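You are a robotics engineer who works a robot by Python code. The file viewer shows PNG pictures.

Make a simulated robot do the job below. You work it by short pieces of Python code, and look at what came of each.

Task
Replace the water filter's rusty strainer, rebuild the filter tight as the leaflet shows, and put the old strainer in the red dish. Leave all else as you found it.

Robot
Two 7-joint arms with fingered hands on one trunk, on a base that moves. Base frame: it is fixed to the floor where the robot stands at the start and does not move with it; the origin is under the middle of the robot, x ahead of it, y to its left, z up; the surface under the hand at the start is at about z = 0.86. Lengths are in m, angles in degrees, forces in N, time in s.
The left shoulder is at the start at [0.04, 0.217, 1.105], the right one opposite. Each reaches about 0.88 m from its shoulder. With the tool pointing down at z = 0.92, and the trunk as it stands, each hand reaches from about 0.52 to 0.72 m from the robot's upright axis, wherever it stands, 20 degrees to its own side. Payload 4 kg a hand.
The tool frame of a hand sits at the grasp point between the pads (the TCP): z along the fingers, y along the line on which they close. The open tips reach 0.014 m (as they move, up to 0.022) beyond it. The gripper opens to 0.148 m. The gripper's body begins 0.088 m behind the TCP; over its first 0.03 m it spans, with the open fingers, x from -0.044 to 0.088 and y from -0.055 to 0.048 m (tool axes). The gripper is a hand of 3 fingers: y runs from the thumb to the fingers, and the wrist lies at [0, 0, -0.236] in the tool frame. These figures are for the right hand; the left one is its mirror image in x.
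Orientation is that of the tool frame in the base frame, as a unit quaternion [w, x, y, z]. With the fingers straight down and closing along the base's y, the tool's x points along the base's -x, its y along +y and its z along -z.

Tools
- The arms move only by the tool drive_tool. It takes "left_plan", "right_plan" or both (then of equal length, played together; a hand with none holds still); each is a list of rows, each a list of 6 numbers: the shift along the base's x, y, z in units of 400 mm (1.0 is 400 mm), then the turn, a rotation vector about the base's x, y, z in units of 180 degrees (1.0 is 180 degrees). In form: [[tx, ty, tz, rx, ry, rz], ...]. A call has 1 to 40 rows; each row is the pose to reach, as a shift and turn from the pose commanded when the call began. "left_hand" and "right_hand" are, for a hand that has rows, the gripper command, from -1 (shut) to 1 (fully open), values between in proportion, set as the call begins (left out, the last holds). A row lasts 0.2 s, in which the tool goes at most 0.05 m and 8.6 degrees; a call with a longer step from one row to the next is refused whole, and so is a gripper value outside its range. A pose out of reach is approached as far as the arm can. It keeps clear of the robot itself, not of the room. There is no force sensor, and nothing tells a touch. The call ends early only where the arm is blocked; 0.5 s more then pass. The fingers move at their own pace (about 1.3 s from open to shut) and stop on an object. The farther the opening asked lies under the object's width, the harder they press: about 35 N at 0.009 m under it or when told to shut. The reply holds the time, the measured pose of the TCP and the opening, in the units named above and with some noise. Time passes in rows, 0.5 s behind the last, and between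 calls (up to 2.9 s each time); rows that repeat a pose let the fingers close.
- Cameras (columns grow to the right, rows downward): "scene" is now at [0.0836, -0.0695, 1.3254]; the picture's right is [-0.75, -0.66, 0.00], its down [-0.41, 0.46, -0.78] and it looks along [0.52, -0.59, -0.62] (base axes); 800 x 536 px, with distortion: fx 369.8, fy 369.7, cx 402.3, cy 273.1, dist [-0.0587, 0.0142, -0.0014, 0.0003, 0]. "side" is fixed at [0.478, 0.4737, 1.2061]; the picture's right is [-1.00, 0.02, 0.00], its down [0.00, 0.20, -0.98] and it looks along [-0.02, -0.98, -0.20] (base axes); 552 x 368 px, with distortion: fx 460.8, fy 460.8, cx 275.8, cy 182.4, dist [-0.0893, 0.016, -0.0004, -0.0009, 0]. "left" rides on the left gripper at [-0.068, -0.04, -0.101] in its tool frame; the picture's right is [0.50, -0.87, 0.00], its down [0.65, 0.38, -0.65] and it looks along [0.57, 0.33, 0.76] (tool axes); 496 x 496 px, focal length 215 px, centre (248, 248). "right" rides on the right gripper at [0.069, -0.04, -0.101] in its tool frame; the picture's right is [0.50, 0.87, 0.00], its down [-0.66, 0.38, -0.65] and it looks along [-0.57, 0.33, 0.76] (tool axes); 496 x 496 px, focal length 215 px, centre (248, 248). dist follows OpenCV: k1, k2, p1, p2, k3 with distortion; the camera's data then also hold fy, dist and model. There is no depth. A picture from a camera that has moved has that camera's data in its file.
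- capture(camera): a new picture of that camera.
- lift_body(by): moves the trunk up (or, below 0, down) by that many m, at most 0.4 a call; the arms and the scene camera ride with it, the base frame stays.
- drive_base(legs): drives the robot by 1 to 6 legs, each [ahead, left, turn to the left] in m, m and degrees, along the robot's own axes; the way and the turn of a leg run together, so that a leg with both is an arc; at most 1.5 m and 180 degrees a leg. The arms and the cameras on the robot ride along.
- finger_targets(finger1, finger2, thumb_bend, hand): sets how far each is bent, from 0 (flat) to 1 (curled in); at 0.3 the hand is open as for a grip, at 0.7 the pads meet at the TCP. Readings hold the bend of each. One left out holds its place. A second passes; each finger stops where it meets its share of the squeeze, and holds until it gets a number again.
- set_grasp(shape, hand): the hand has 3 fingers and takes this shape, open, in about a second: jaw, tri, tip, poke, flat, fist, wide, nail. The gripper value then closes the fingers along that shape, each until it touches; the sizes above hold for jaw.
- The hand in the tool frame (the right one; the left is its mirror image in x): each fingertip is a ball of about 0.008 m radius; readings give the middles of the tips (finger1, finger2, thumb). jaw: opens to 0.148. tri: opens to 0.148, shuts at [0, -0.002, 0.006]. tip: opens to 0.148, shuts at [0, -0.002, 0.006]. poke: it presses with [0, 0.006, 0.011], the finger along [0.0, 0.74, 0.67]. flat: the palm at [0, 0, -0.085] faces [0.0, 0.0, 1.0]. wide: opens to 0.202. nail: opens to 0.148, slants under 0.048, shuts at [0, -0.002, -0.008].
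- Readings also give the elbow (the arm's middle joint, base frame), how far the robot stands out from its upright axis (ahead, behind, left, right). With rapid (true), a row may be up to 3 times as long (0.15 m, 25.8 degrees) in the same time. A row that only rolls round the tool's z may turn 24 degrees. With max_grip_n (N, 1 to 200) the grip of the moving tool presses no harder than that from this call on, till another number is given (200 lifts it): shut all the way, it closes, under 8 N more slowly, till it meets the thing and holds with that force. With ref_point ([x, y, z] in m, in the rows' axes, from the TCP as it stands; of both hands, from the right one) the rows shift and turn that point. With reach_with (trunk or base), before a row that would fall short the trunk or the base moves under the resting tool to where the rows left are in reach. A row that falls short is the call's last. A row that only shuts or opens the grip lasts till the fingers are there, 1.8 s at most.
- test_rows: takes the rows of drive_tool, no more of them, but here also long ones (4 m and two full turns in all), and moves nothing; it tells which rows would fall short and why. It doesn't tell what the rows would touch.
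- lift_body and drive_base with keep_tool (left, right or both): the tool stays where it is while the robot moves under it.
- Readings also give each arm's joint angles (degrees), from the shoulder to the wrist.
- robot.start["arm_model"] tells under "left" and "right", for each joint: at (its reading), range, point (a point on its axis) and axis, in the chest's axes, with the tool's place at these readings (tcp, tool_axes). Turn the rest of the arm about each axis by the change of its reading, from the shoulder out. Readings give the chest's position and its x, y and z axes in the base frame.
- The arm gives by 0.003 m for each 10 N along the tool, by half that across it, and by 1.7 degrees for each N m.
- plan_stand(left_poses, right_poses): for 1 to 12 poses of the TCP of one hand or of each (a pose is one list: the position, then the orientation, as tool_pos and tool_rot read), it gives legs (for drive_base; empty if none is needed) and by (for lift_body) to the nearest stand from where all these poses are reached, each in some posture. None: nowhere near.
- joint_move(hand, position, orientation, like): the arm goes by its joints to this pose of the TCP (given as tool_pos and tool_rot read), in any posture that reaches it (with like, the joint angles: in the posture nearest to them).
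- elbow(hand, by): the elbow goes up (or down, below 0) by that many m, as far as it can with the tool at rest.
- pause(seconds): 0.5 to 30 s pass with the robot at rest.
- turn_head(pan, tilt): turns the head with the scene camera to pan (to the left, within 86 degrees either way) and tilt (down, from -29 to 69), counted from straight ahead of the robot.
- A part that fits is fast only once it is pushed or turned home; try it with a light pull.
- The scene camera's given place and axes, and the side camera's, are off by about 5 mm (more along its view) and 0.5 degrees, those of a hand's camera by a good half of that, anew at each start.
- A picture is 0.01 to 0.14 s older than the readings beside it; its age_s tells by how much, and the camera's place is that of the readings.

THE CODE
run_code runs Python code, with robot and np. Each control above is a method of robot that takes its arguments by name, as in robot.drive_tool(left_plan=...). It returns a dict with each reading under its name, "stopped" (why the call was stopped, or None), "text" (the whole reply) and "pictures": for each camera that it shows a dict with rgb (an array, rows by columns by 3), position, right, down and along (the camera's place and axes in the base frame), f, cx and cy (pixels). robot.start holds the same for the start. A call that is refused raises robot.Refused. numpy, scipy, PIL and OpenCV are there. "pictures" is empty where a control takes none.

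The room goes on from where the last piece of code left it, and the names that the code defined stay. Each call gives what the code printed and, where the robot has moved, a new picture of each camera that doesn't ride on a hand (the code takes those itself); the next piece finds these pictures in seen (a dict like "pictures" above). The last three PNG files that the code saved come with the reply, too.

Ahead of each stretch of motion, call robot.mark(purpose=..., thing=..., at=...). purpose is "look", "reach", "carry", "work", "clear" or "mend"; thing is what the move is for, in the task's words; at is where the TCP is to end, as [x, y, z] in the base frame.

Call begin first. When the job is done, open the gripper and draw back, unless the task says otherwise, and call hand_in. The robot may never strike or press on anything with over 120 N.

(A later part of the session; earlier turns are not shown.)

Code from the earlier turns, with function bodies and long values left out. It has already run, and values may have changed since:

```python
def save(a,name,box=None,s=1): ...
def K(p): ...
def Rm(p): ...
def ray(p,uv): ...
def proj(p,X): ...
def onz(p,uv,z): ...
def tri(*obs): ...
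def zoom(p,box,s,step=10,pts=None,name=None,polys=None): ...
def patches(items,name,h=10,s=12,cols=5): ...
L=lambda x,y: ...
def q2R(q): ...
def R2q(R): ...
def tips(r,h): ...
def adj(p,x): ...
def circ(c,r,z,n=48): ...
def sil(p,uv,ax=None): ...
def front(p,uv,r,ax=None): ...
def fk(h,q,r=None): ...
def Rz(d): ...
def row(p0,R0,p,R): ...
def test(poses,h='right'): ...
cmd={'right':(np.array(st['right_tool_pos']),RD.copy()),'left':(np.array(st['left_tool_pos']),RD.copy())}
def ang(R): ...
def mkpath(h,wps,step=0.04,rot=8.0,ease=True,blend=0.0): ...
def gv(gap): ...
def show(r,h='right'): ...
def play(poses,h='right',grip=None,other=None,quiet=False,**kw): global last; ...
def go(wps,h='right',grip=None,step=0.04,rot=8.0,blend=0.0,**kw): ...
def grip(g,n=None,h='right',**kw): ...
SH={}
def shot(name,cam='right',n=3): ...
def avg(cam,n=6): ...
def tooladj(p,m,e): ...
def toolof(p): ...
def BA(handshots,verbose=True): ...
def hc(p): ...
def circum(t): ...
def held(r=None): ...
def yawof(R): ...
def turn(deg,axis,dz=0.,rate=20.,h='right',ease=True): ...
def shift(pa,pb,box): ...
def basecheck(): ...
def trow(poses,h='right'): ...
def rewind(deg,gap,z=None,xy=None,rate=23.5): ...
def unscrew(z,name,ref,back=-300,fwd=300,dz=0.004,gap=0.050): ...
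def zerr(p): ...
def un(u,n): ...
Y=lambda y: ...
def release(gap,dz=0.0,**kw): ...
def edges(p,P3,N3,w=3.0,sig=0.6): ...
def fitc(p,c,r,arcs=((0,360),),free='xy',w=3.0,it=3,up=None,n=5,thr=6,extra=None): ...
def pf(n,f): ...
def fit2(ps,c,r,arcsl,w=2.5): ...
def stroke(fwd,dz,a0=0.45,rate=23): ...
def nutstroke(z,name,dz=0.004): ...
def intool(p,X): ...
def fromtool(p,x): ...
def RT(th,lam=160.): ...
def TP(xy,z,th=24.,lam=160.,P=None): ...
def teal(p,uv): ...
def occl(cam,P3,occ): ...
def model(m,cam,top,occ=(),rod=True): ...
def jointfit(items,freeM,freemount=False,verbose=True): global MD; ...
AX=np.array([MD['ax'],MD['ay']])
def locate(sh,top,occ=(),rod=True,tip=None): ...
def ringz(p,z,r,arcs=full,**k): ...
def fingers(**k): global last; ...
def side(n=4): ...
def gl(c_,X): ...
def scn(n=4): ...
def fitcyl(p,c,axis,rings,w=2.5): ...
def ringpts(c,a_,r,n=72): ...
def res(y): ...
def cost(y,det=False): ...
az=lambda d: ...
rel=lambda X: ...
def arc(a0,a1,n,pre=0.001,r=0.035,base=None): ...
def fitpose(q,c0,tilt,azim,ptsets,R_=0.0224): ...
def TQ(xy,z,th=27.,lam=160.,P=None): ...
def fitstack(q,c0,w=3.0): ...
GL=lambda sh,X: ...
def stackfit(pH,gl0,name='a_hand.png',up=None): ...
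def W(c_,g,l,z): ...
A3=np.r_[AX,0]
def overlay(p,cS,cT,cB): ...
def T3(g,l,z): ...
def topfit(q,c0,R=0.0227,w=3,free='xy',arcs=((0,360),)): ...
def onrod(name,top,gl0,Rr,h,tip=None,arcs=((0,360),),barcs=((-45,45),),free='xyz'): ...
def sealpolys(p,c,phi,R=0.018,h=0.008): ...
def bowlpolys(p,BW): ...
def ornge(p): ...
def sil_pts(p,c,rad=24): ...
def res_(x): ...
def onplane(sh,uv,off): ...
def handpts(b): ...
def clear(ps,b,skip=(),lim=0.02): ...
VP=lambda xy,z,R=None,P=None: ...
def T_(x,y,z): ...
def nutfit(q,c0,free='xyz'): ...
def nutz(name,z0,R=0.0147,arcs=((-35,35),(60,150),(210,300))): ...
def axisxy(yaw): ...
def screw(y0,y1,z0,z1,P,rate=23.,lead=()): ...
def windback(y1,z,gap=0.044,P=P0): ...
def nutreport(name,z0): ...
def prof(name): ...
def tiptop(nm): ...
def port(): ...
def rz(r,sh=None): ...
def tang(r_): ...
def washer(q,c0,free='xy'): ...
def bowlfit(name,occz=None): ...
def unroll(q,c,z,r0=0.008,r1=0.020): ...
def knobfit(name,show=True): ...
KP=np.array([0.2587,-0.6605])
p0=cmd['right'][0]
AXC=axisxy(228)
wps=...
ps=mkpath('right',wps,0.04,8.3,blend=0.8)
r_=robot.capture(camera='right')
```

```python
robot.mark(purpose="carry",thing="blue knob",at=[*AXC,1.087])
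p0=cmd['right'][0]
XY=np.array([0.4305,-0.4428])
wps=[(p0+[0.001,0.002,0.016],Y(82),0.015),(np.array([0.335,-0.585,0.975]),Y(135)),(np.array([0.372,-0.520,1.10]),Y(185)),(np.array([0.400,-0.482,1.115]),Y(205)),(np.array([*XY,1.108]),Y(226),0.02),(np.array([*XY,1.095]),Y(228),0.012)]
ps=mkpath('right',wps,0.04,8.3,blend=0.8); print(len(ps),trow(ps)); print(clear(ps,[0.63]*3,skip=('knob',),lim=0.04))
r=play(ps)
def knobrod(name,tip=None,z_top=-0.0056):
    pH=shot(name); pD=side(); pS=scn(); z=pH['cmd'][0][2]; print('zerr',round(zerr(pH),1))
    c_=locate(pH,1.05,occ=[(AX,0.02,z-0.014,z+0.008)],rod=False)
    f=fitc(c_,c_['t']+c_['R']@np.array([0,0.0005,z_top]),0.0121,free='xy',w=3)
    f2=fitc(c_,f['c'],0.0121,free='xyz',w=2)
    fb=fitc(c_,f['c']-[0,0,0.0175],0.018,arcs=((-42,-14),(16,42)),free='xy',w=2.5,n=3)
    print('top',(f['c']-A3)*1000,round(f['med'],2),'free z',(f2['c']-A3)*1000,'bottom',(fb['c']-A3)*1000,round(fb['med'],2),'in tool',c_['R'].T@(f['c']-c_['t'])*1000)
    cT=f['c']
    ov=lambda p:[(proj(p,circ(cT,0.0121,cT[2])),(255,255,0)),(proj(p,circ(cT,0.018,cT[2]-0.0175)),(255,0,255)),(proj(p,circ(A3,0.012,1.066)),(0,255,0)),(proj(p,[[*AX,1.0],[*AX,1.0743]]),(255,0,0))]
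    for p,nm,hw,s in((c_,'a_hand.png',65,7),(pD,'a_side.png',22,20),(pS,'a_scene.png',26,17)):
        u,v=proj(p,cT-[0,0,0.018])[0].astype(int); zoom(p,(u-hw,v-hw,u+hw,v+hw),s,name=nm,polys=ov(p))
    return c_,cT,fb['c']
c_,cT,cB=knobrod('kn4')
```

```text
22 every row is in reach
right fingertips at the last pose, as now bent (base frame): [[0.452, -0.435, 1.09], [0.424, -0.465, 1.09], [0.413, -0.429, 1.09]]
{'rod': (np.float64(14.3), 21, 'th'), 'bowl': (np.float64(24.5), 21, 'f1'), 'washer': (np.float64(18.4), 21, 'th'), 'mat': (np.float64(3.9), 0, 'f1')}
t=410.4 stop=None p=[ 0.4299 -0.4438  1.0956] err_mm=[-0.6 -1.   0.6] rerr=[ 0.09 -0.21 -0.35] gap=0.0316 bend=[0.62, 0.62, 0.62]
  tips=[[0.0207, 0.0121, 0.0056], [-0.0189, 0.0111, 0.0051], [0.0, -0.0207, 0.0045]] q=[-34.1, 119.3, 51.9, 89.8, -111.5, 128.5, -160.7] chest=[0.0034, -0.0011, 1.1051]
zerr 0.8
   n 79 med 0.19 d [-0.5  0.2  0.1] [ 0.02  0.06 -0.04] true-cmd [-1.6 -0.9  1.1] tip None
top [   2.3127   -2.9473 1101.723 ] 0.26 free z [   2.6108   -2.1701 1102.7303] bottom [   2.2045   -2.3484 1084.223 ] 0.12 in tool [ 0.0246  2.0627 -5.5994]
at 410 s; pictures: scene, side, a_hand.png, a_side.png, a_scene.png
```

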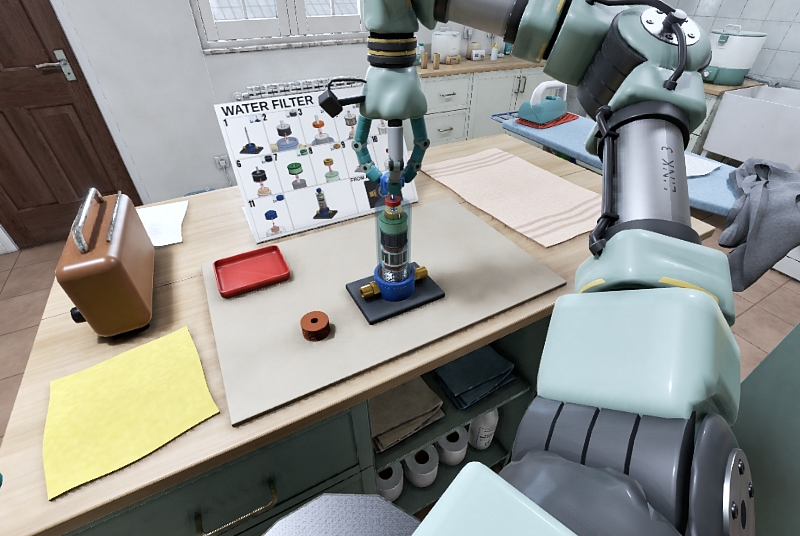

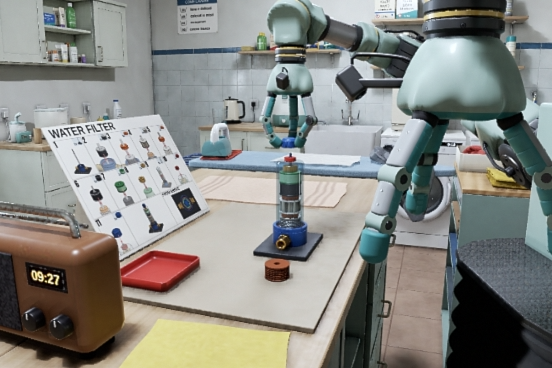

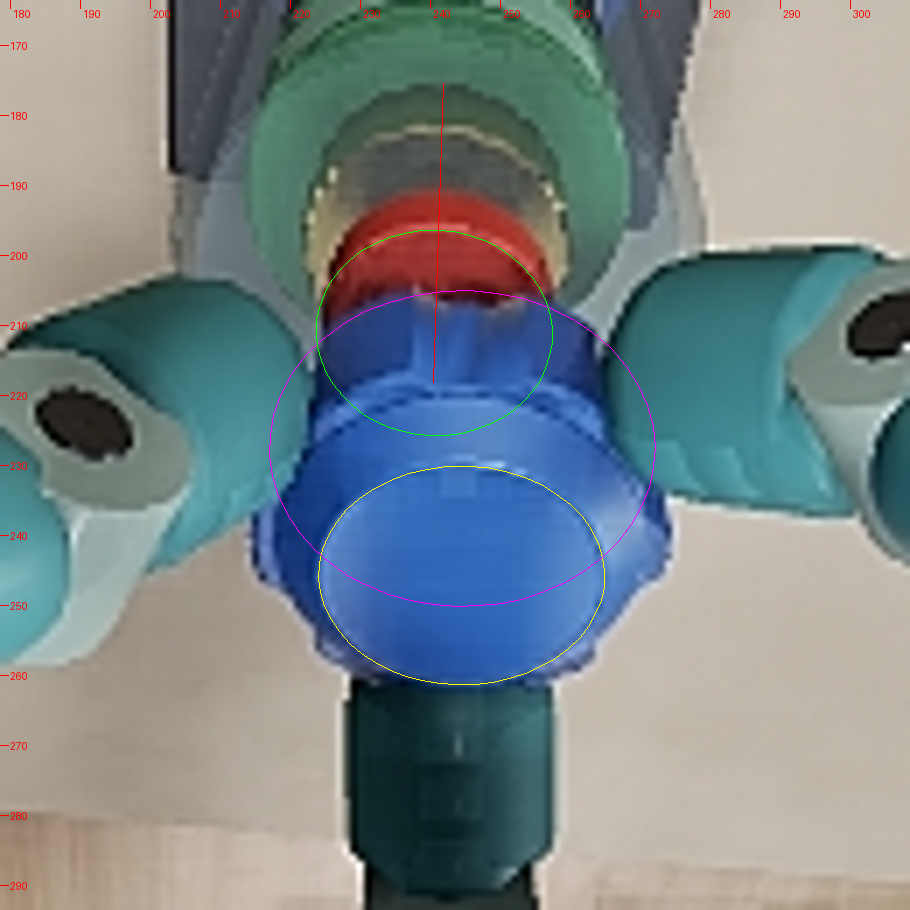

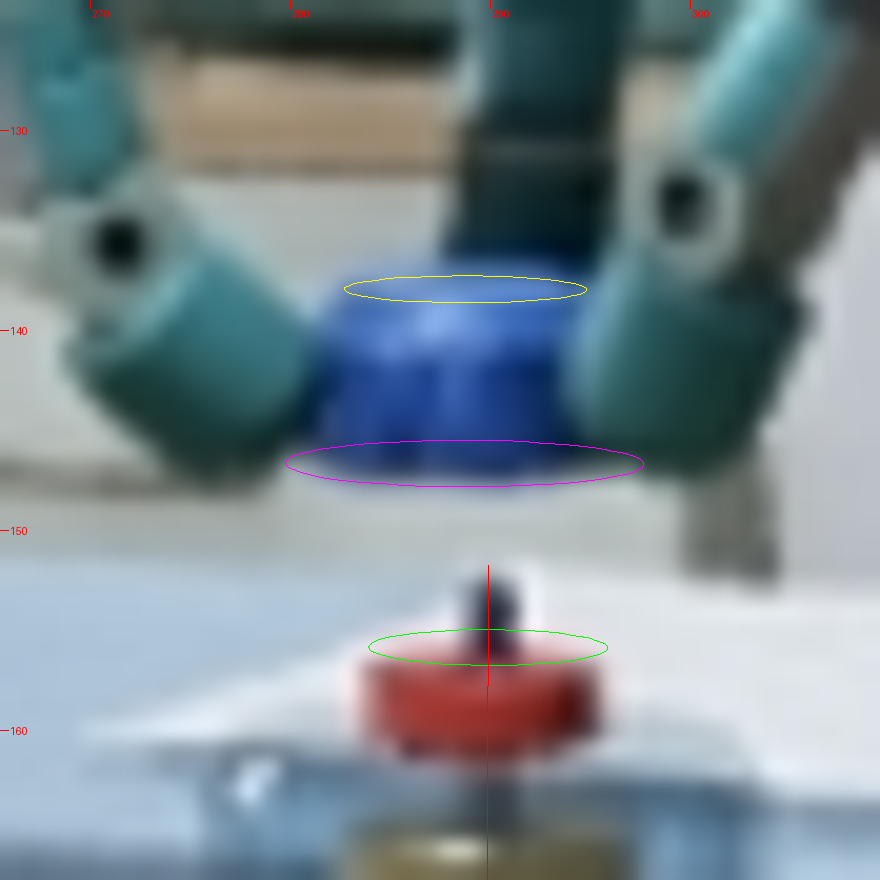

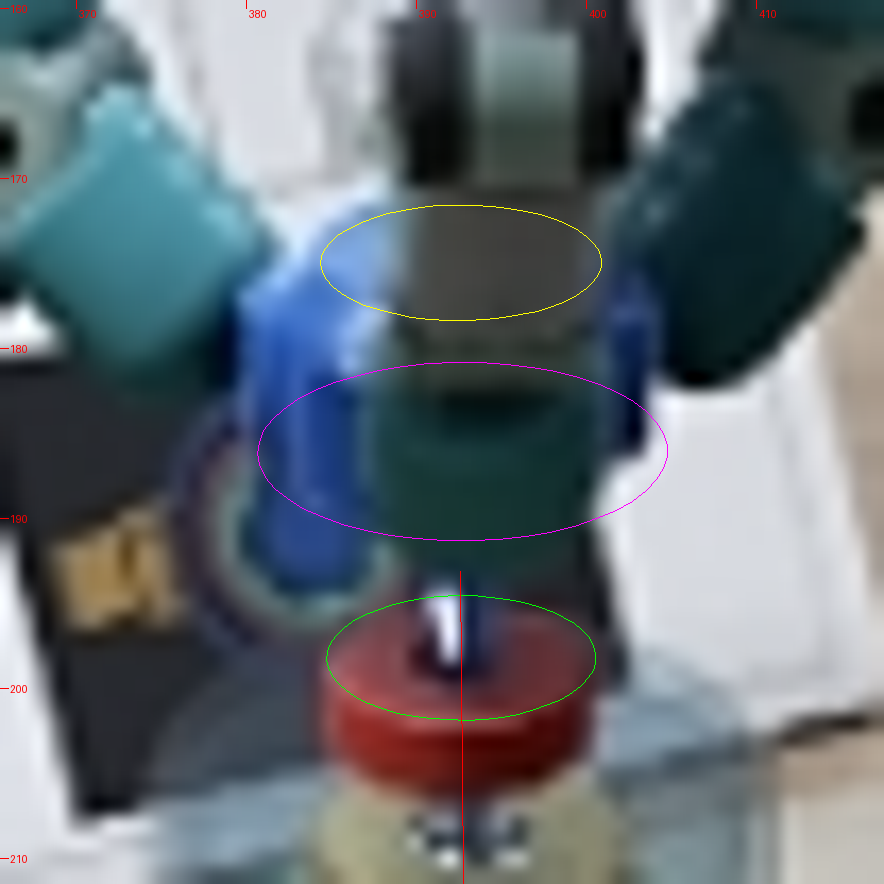

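```python
XY=np.array([0.4283,-0.4410])
r=go([(np.array([*XY,1.0875]),Y(228),0.004)])
c_,cT,cB=knobrod('kn5',z_top=-0.0062)
```

```text
t=411.6 stop=None p=[ 0.4279 -0.4417  1.0872] err_mm=[-0.4 -0.7 -0.3] rerr=[ 0.09 -0.21 -0.35] gap=0.0315 bend=[0.62, 0.62, 0.62]
  tips=[[0.0207, 0.0121, 0.0056], [-0.0195, 0.0118, 0.005], [0.0, -0.0207, 0.0045]] q=[-34.5, 118.5, 52.2, 91.6, -111.4, 127.5, -158.9] chest=[0.0034, -0.0011, 1.1051]
zerr 0.3
   n 79 med 0.16 d [-0.3  0.5  0.3] [ 0.05  0.01 -0.02] true-cmd [-1.4 -0.9  1.2] tip None
top [   0.5246   -0.9138 1094.8534] 0.24 free z [   0.6189   -0.5696 1095.2646] bottom [   0.4219   -0.4118 1077.3534] 0.15 in tool [ 0.4501  2.0677 -6.1983]
at 412 s; pictures: scene, side, a_hand.png, a_side.png, a_scene.png
```

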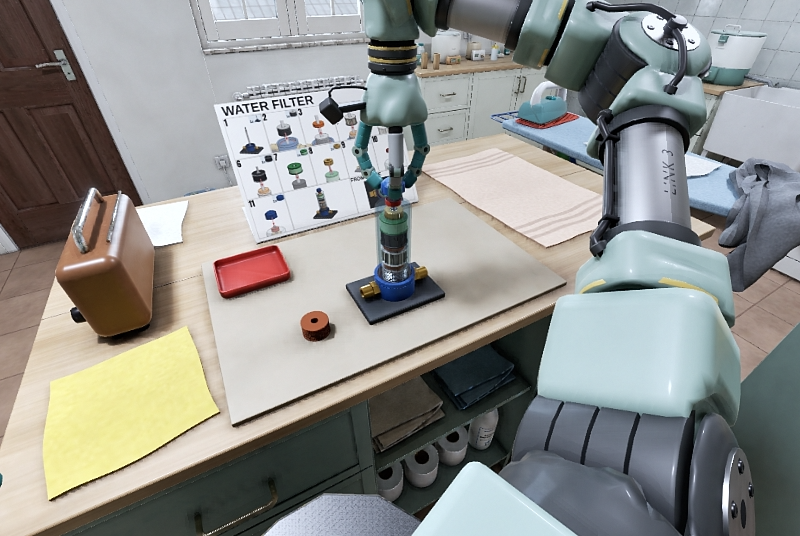

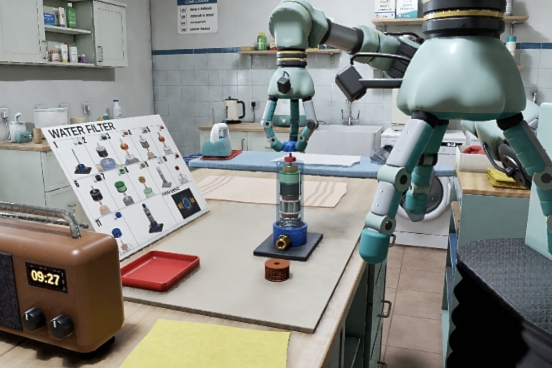

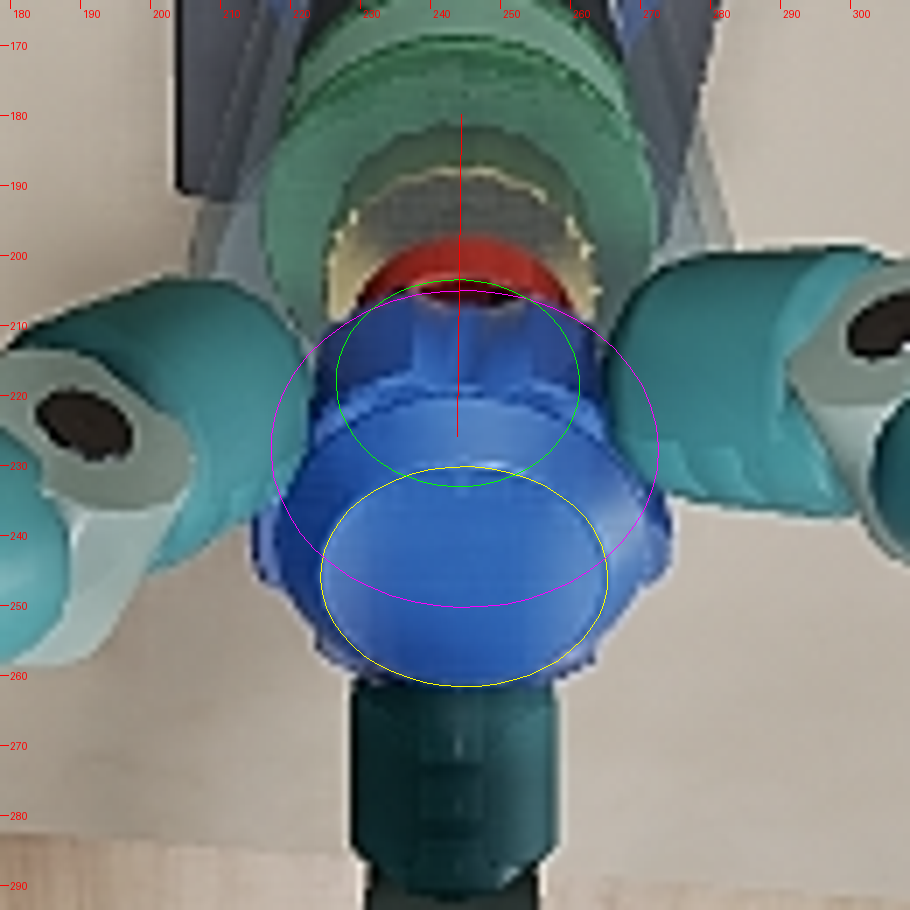

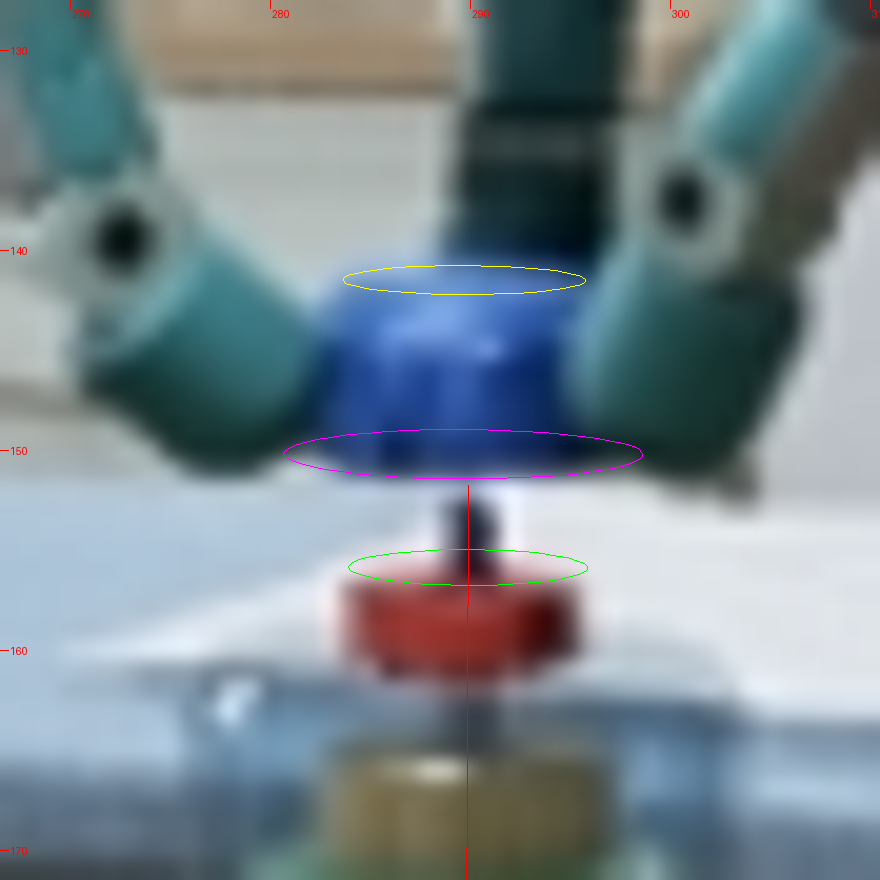

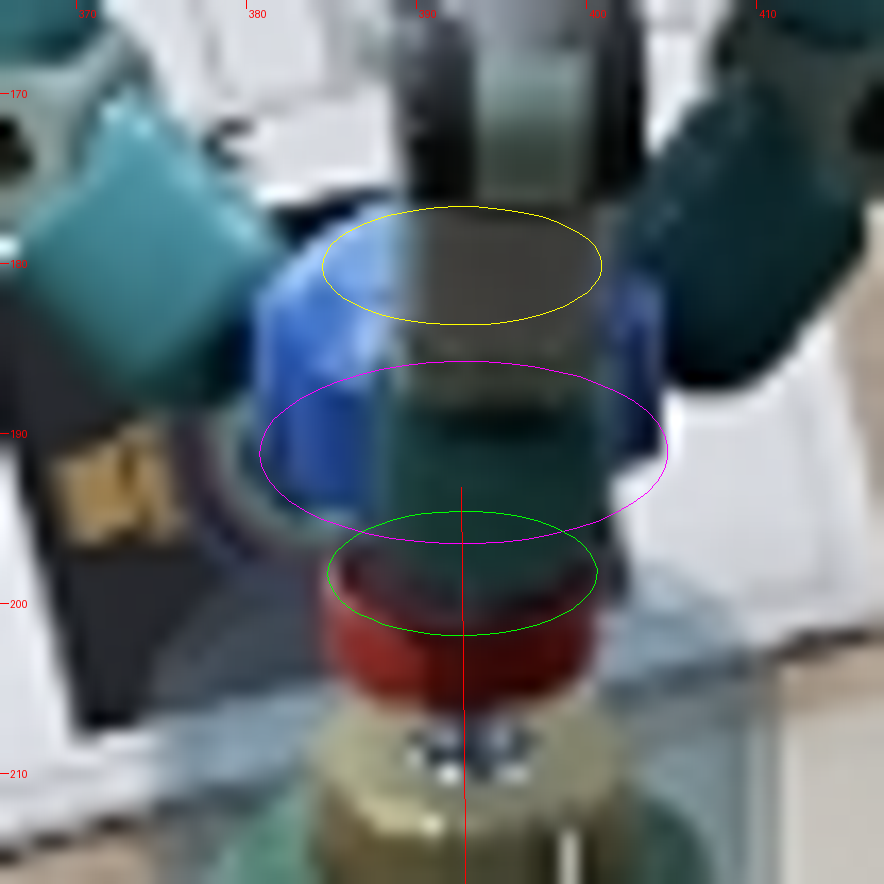

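```python
XY=np.array([0.4279,-0.4407])
r=go([(np.array([*XY,1.0792]),Y(228),0.003)])
c_,cT,cB=knobrod('kn6',z_top=-0.0064)
print(port())
```

```text
t=413.1 stop=None p=[ 0.4266 -0.4415  1.0792] err_mm=[-1.3 -0.8  0. ] rerr=[-0.01 -0.26 -0.35] gap=0.0318 bend=[0.62, 0.62, 0.62]
  tips=[[0.0207, 0.0121, 0.0056], [-0.0199, 0.0121, 0.0056], [0.0001, -0.0197, 0.0056]] q=[-35.0, 117.6, 52.2, 93.1, -111.3, 126.4, -157.5] chest=[0.0036, -0.0016, 1.1051]
zerr 0.5
   n 78 med 0.16 d [ 0.3 -0.1 -0.4] [-0.   -0.05 -0.02] true-cmd [-2.5 -0.5  0.7] tip None
top [  -0.4076   -0.9893 1086.2698] 0.3 free z [  -0.3542   -0.8109 1086.4829] bottom [  -0.524    -0.5909 1068.7698] 0.14 in tool [ 0.2366  3.0058 -6.3903]
[ 0.43 -0.03]
at 413 s; pictures: scene, side, a_hand.png, a_side.png, a_scene.png
```

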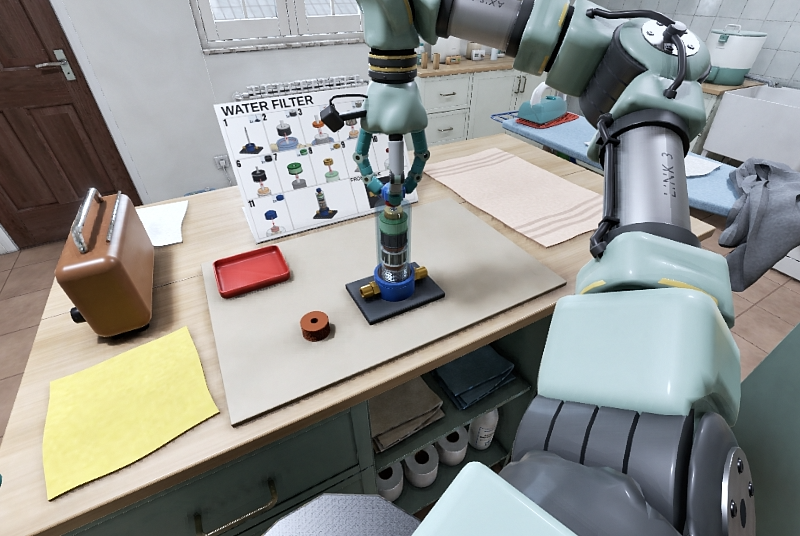

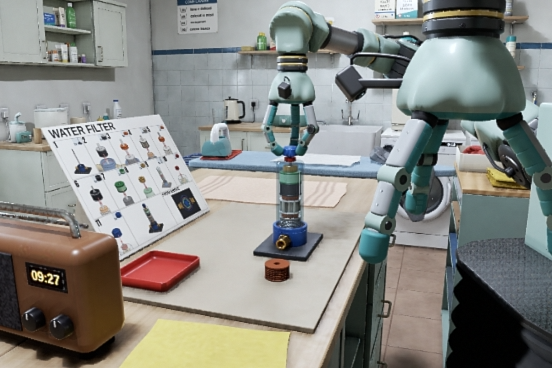

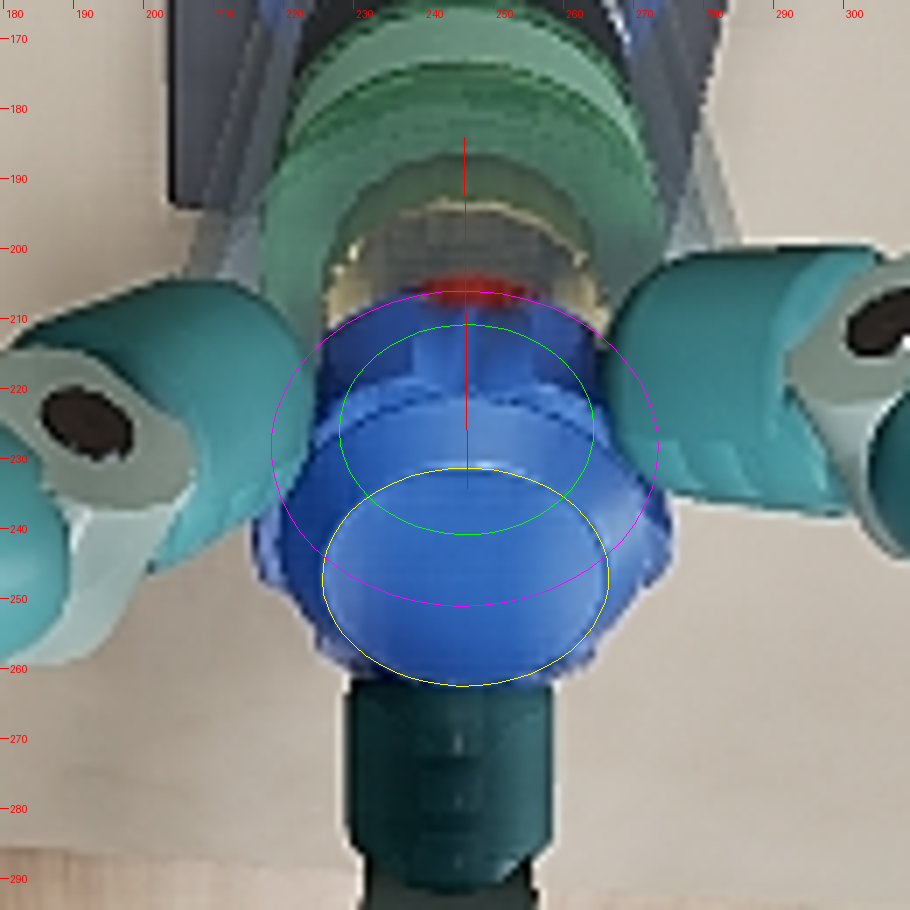

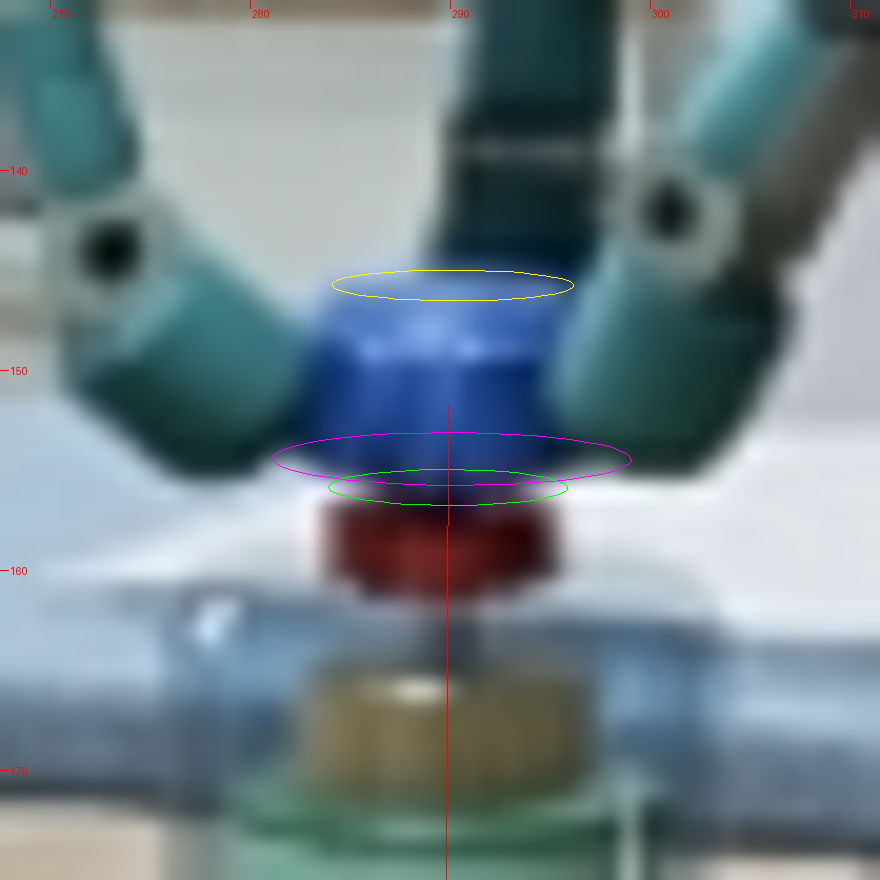

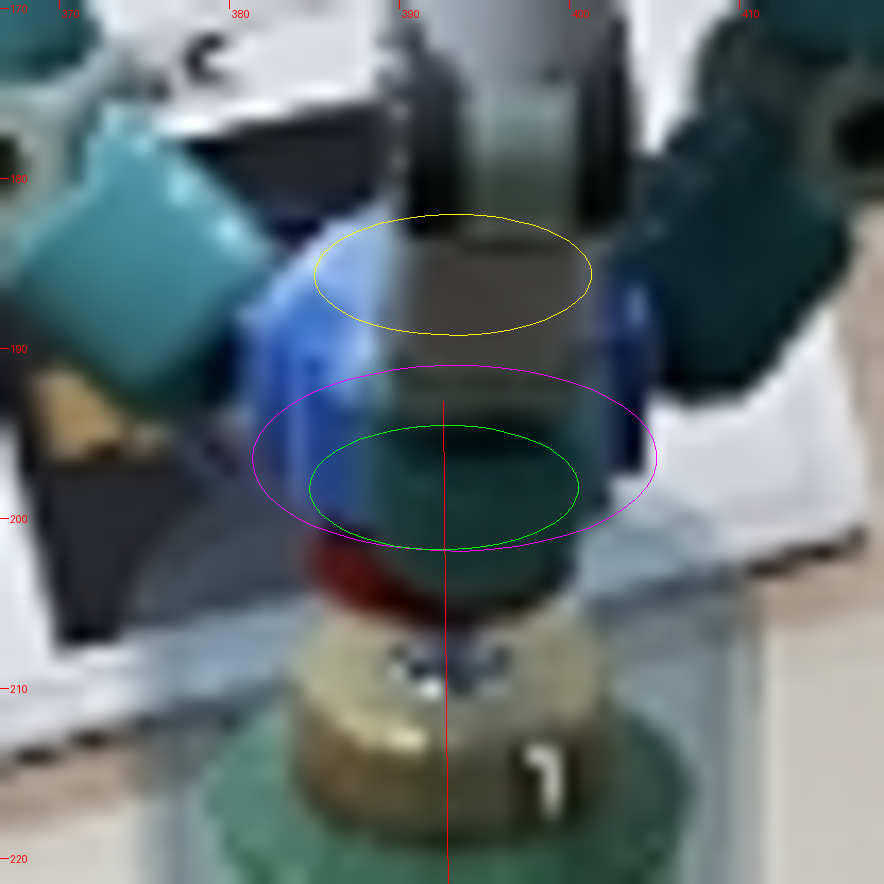

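```python
robot.mark(purpose="work",thing="blue knob",at=[*axisxy(-86),1.077])
PK=np.array([0.0002,0.0019,0])
e0=np.r_[XY+[0.0003,0.0004]-VP(axisxy(228),0,Y(228),PK)[0][:2],0]; print(e0*1000)
ps=[VP(axisxy(228),1.0780,Y(228),PK)]+screw(228,-86,1.0778,1.0770,PK)
yy=[yawof(R_) for _,R_ in ps]; yy=np.degrees(np.unwrap(np.radians(yy))); yy+=228-yy[0]
ps=[(p_+e0*np.clip((y_-60)/168,0,1),R_) for (p_,R_),y_ in zip(ps,yy)]
r=play(ps)
c_,cT,cB=knobrod('kn7',z_top=-0.0066)
print(port(),rz(r,SH['kn7']),tang(r))
```

```text
[-0.5542  1.5773  0.    ]
t=416.9 stop=None p=[ 0.426  -0.4436  1.0789] err_mm=[-1.8125 -0.2516  1.9   ] rerr=[-0.16 -0.17 -0.27] gap=0.0322 bend=[0.62, 0.62, 0.62]
  tips=[[0.0192, 0.0124, 0.0044], [-0.0199, 0.0121, 0.0056], [0.0001, -0.0197, 0.0056]] q=[-45.0, 114.9, 67.5, 93.1, -123.1, 137.3, 151.5] chest=[0.0041, -0.002, 1.1024]
zerr 1.9
   n 64 med 0.23 d [-0.4  0.4 -0.4] [0.03 0.11 0.15] true-cmd [-1.6  0.1  1.5] tip None
top [   0.7257   -1.2274 1085.0626] 0.22 free z [   0.6912   -1.1953 1085.0653] bottom [   0.6258   -0.7742 1067.5626] 0.09 in tool [-0.2558  2.6177 -6.595 ]
[ 0.41 -0.01] (np.float64(-0.27), np.float64(-0.37)) [ 1.1 -0.5  0.1]
at 417 s; pictures: scene, side, a_hand.png, a_side.png, a_scene.png
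```

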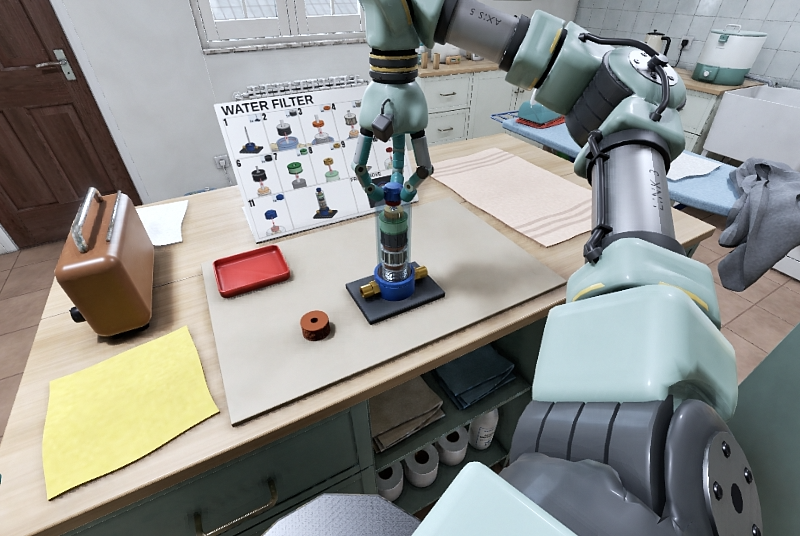

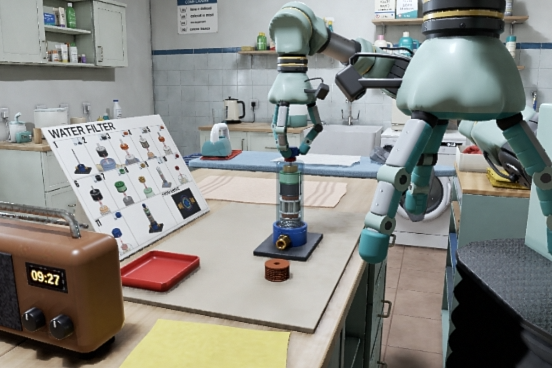

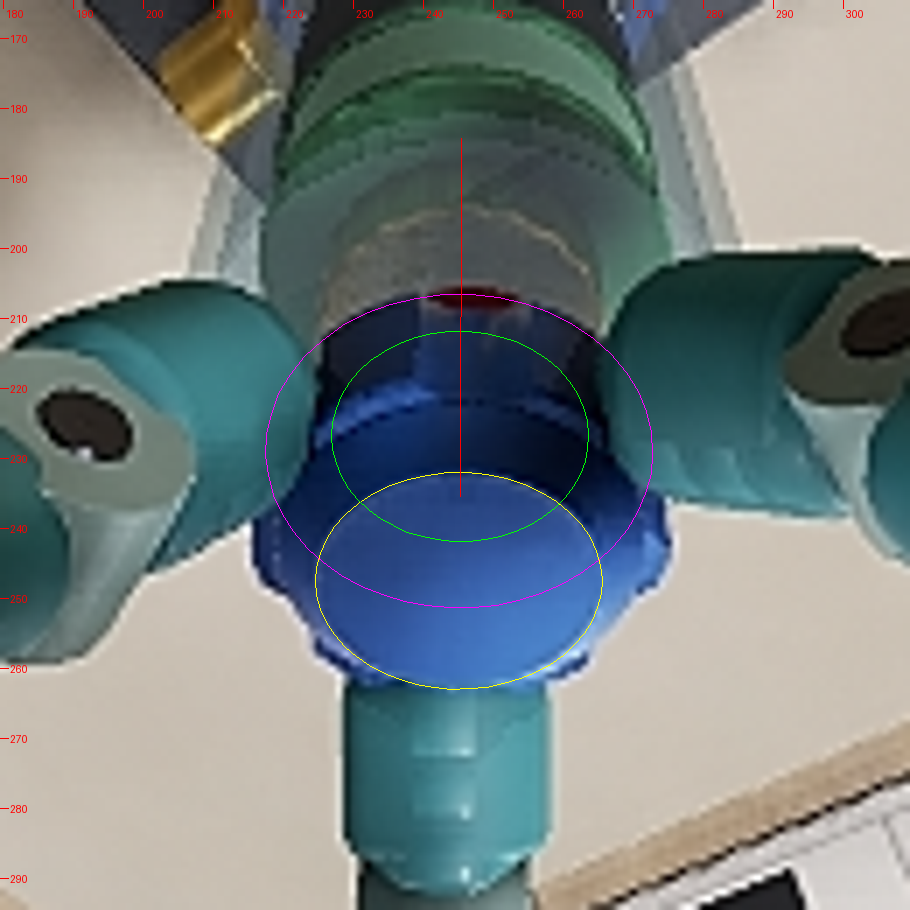

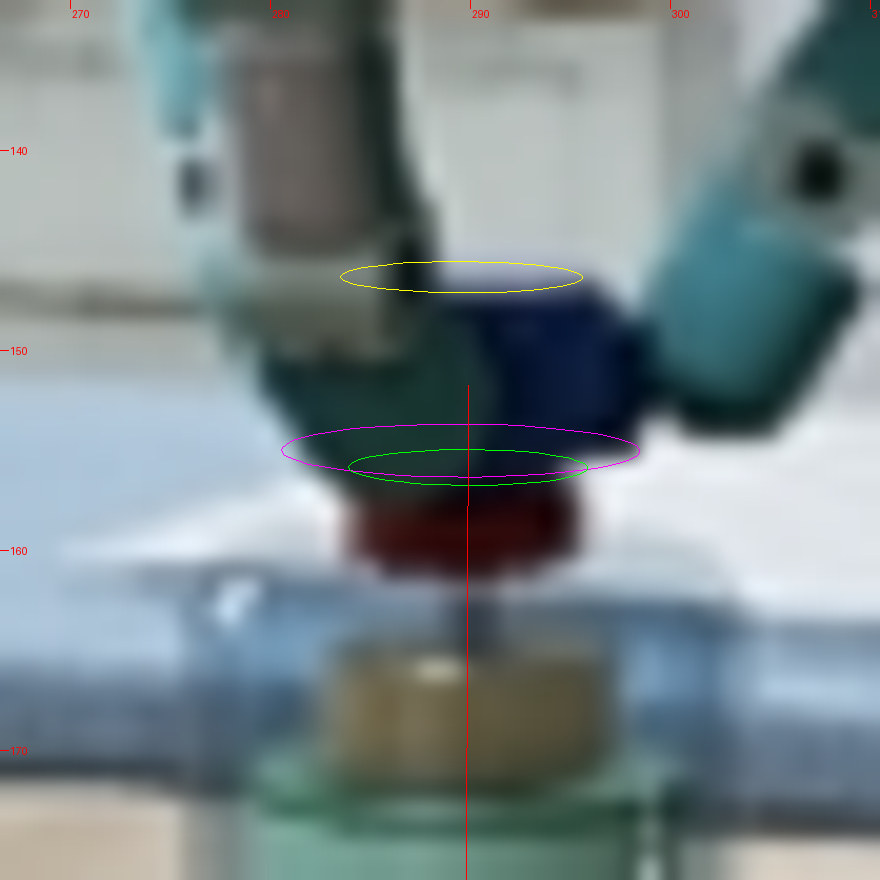

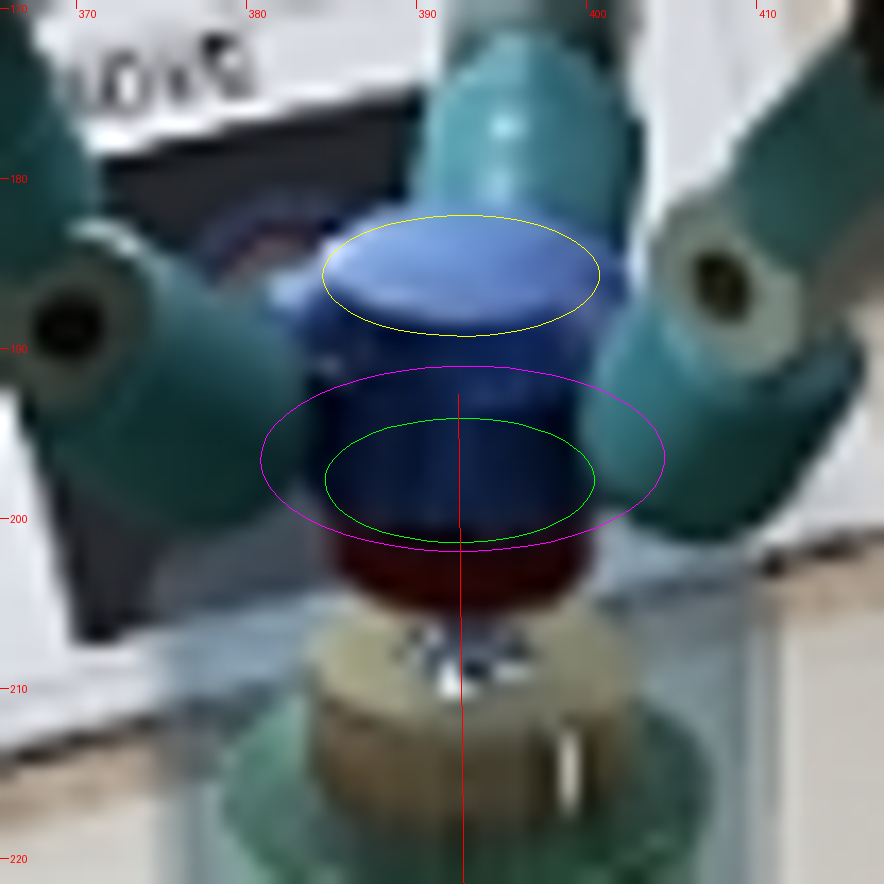

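```python
p_,R_=cmd['right']
r=play([(p_+[0,0,0.0025],R_),(p_+[0,0,0.0048],R_)])
c_,cT,cB=knobrod('kn8',z_top=-0.0058)
print(port())
```

```text
t=417.8 stop=None p=[ 0.4262 -0.4439  1.0798] err_mm=[-1.6125 -0.5516 -2.    ] rerr=[ 0.08  0.08 -0.11] gap=0.032 bend=[0.62, 0.62, 0.62]
  tips=[[0.0192, 0.0124, 0.0044], [-0.0199, 0.0121, 0.0056], [0.0001, -0.0197, 0.0056]] q=[-44.7, 115.2, 67.2, 92.8, -123.0, 137.6, 151.0] chest=[0.0056, -0.0018, 1.1037]
zerr -2.0
   n 65 med 0.14 d [-0.5  0.4 -0.3] [ 0.06  0.06 -0.01] true-cmd [-1.4 -0.1 -2.4] tip None
top [   0.7485   -1.3536 1085.2402] 0.21 free z [   0.7918   -1.4493 1085.0554] bottom [   0.6646   -0.96   1067.7402] 0.12 in tool [-0.1338  2.5113 -5.8029]
[ 0.41 -0.03]
at 418 s; pictures: scene, side, a_hand.png, a_side.png, a_scene.png
```

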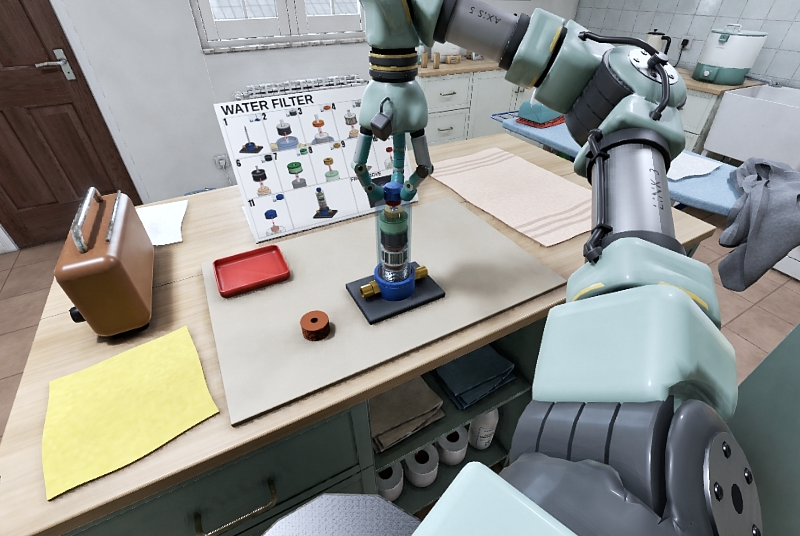

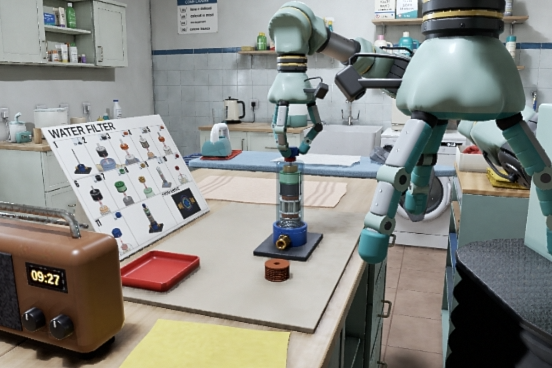

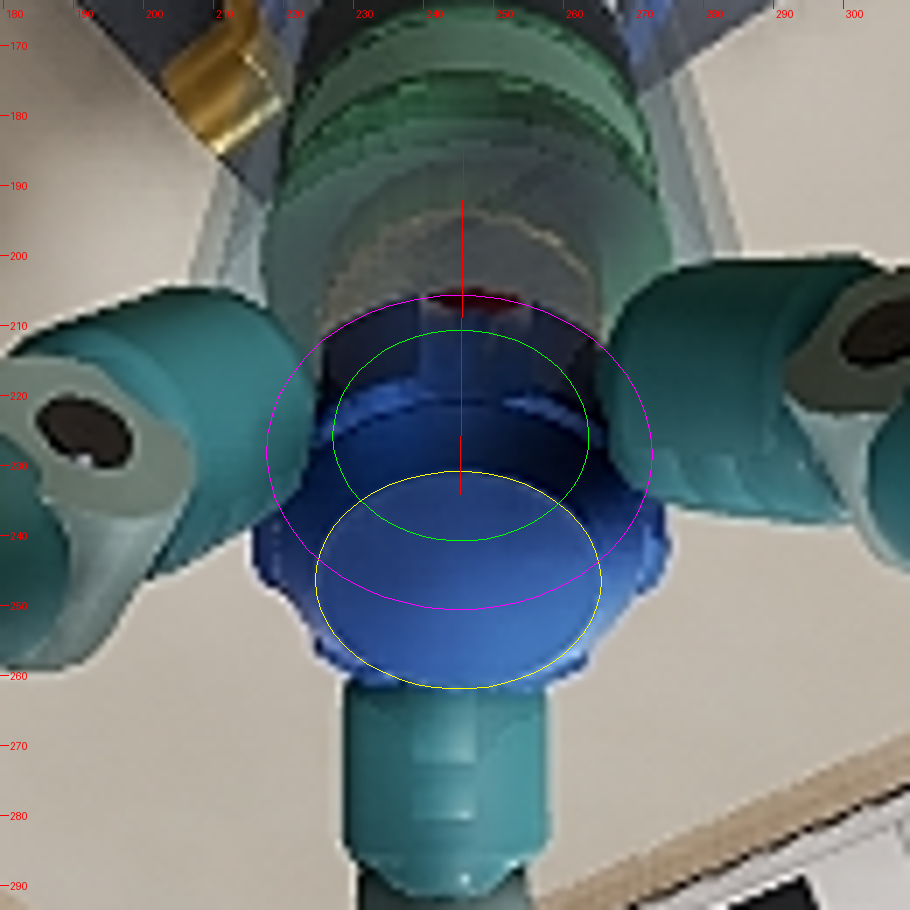

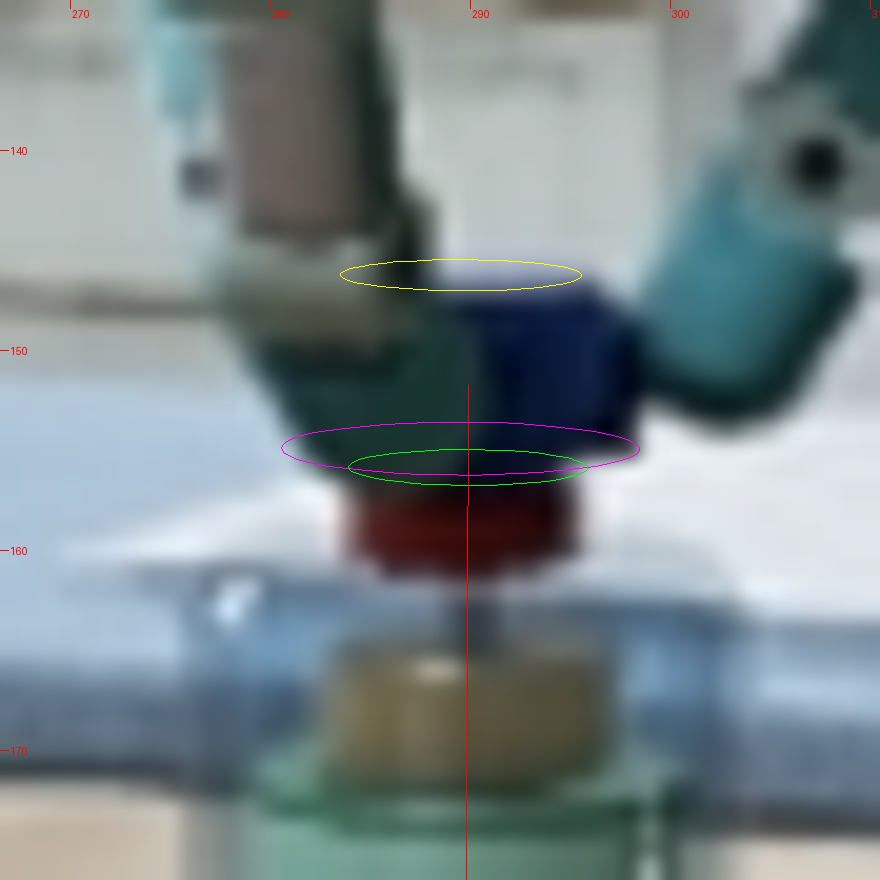

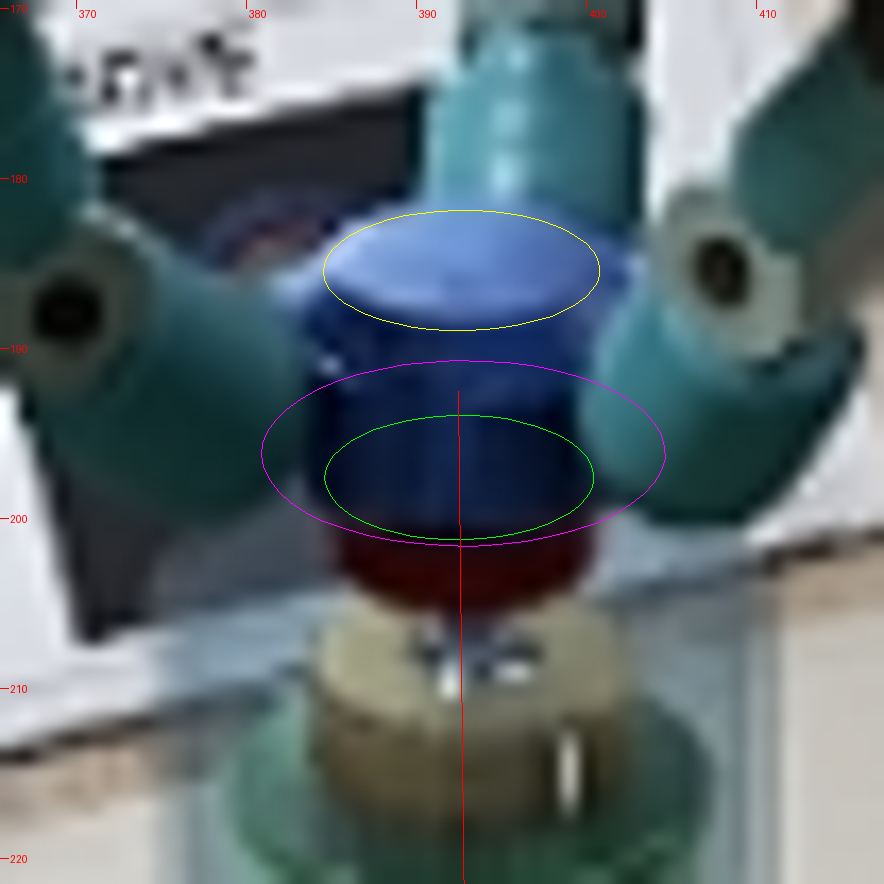

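```python
PK=np.array([0.0002,0.0008,0])
def kstroke(y1,y2,z0,z1,n=25,name=None):
    r=windback(y1,z0,gap=0.047,P=PK)
    r=grip(-1,n,quiet=True); print('gap',r['right_finger_gap'],r['right_fingertips'][:,:2].round(4).tolist() if hasattr(r['right_fingertips'],'round') else r['right_fingertips'])
    r=play(screw(y1,y2,z0,z1,PK)); return r
print(clear(screw(-86,214,1.0785,1.0785,PK),[0.575]*3,skip=('knob',)))
r=kstroke(214,-86,1.0785,1.0775)
c_,cT,cB=knobrod('kn9',z_top=-0.0062)
print(port(),rz(r,SH['kn9']),tang(r))
for k in ['k2','k3']:
    z=SH[k]['cmd'][0][2]; c3=locate(SH[k],1.05,occ=[(AX,0.02,z-0.014,z+0.008)],rod=False)
    f=fitc(c3,[*AX,1.083],0.0121,free='xyz',w=3); print(k,(f['c']-A3)*1000)
```

```text
{'rod': (np.float64(15.1), 3, 'f1'), 'bowl': (np.float64(7.8), 3, 'f1'), 'washer': (np.float64(10.9), 3, 'f1')}
gap 0.0282 [[0.0198, 0.0113, 0.006], [-0.0215, 0.0107, 0.0068], [0.0, -0.0196, 0.0049]]
t=426.6 stop=None p=[ 0.4265 -0.443   1.0779] err_mm=[-2.4098  0.2716  0.4   ] rerr=[ 0.08  0.08 -0.27] gap=0.0282 bend=[0.62, 0.62, 0.63]
  tips=[[0.0198, 0.0113, 0.006], [-0.0203, 0.011, 0.0059], [0.0, -0.0196, 0.0049]] q=[-45.3, 115.0, 67.1, 92.9, -122.5, 136.6, 151.7] chest=[0.0044, -0.0022, 1.1071]
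zerr 0.4
   n 65 med 0.09 d [-0.   1.  -0.4] [0.14 0.04 0.04] true-cmd [-2.4 -0.2 -0.2] tip None
top [   0.8934   -2.2579 1083.4923] 0.24 free z [   0.3872   -1.5987 1084.608 ] bottom [   0.6304   -1.8816 1065.9923] 0.25 in tool [-0.9849  2.4552 -6.2057]
[ 0.42 -0.03] (np.float64(-0.27), np.float64(-0.17)) [-0.1  0.6  0. ]
   n 92 med 0.12 d [-0.3  0.2 -0.3] [ 0.06 -0.02  0.08] true-cmd [-1.3  0.4  0.4] tip None
k2 [   0.5841   -0.9749 1082.4973]
   n 92 med 0.11 d [-1.2  0.8  0.3] [0.1  0.16 0.12] true-cmd [-1.4  0.4 -0.2] tip None
k3 [   0.3928   -1.1696 1082.4129]
at 427 s; pictures: scene, side, a_hand.png, a_side.png, a_scene.png
```

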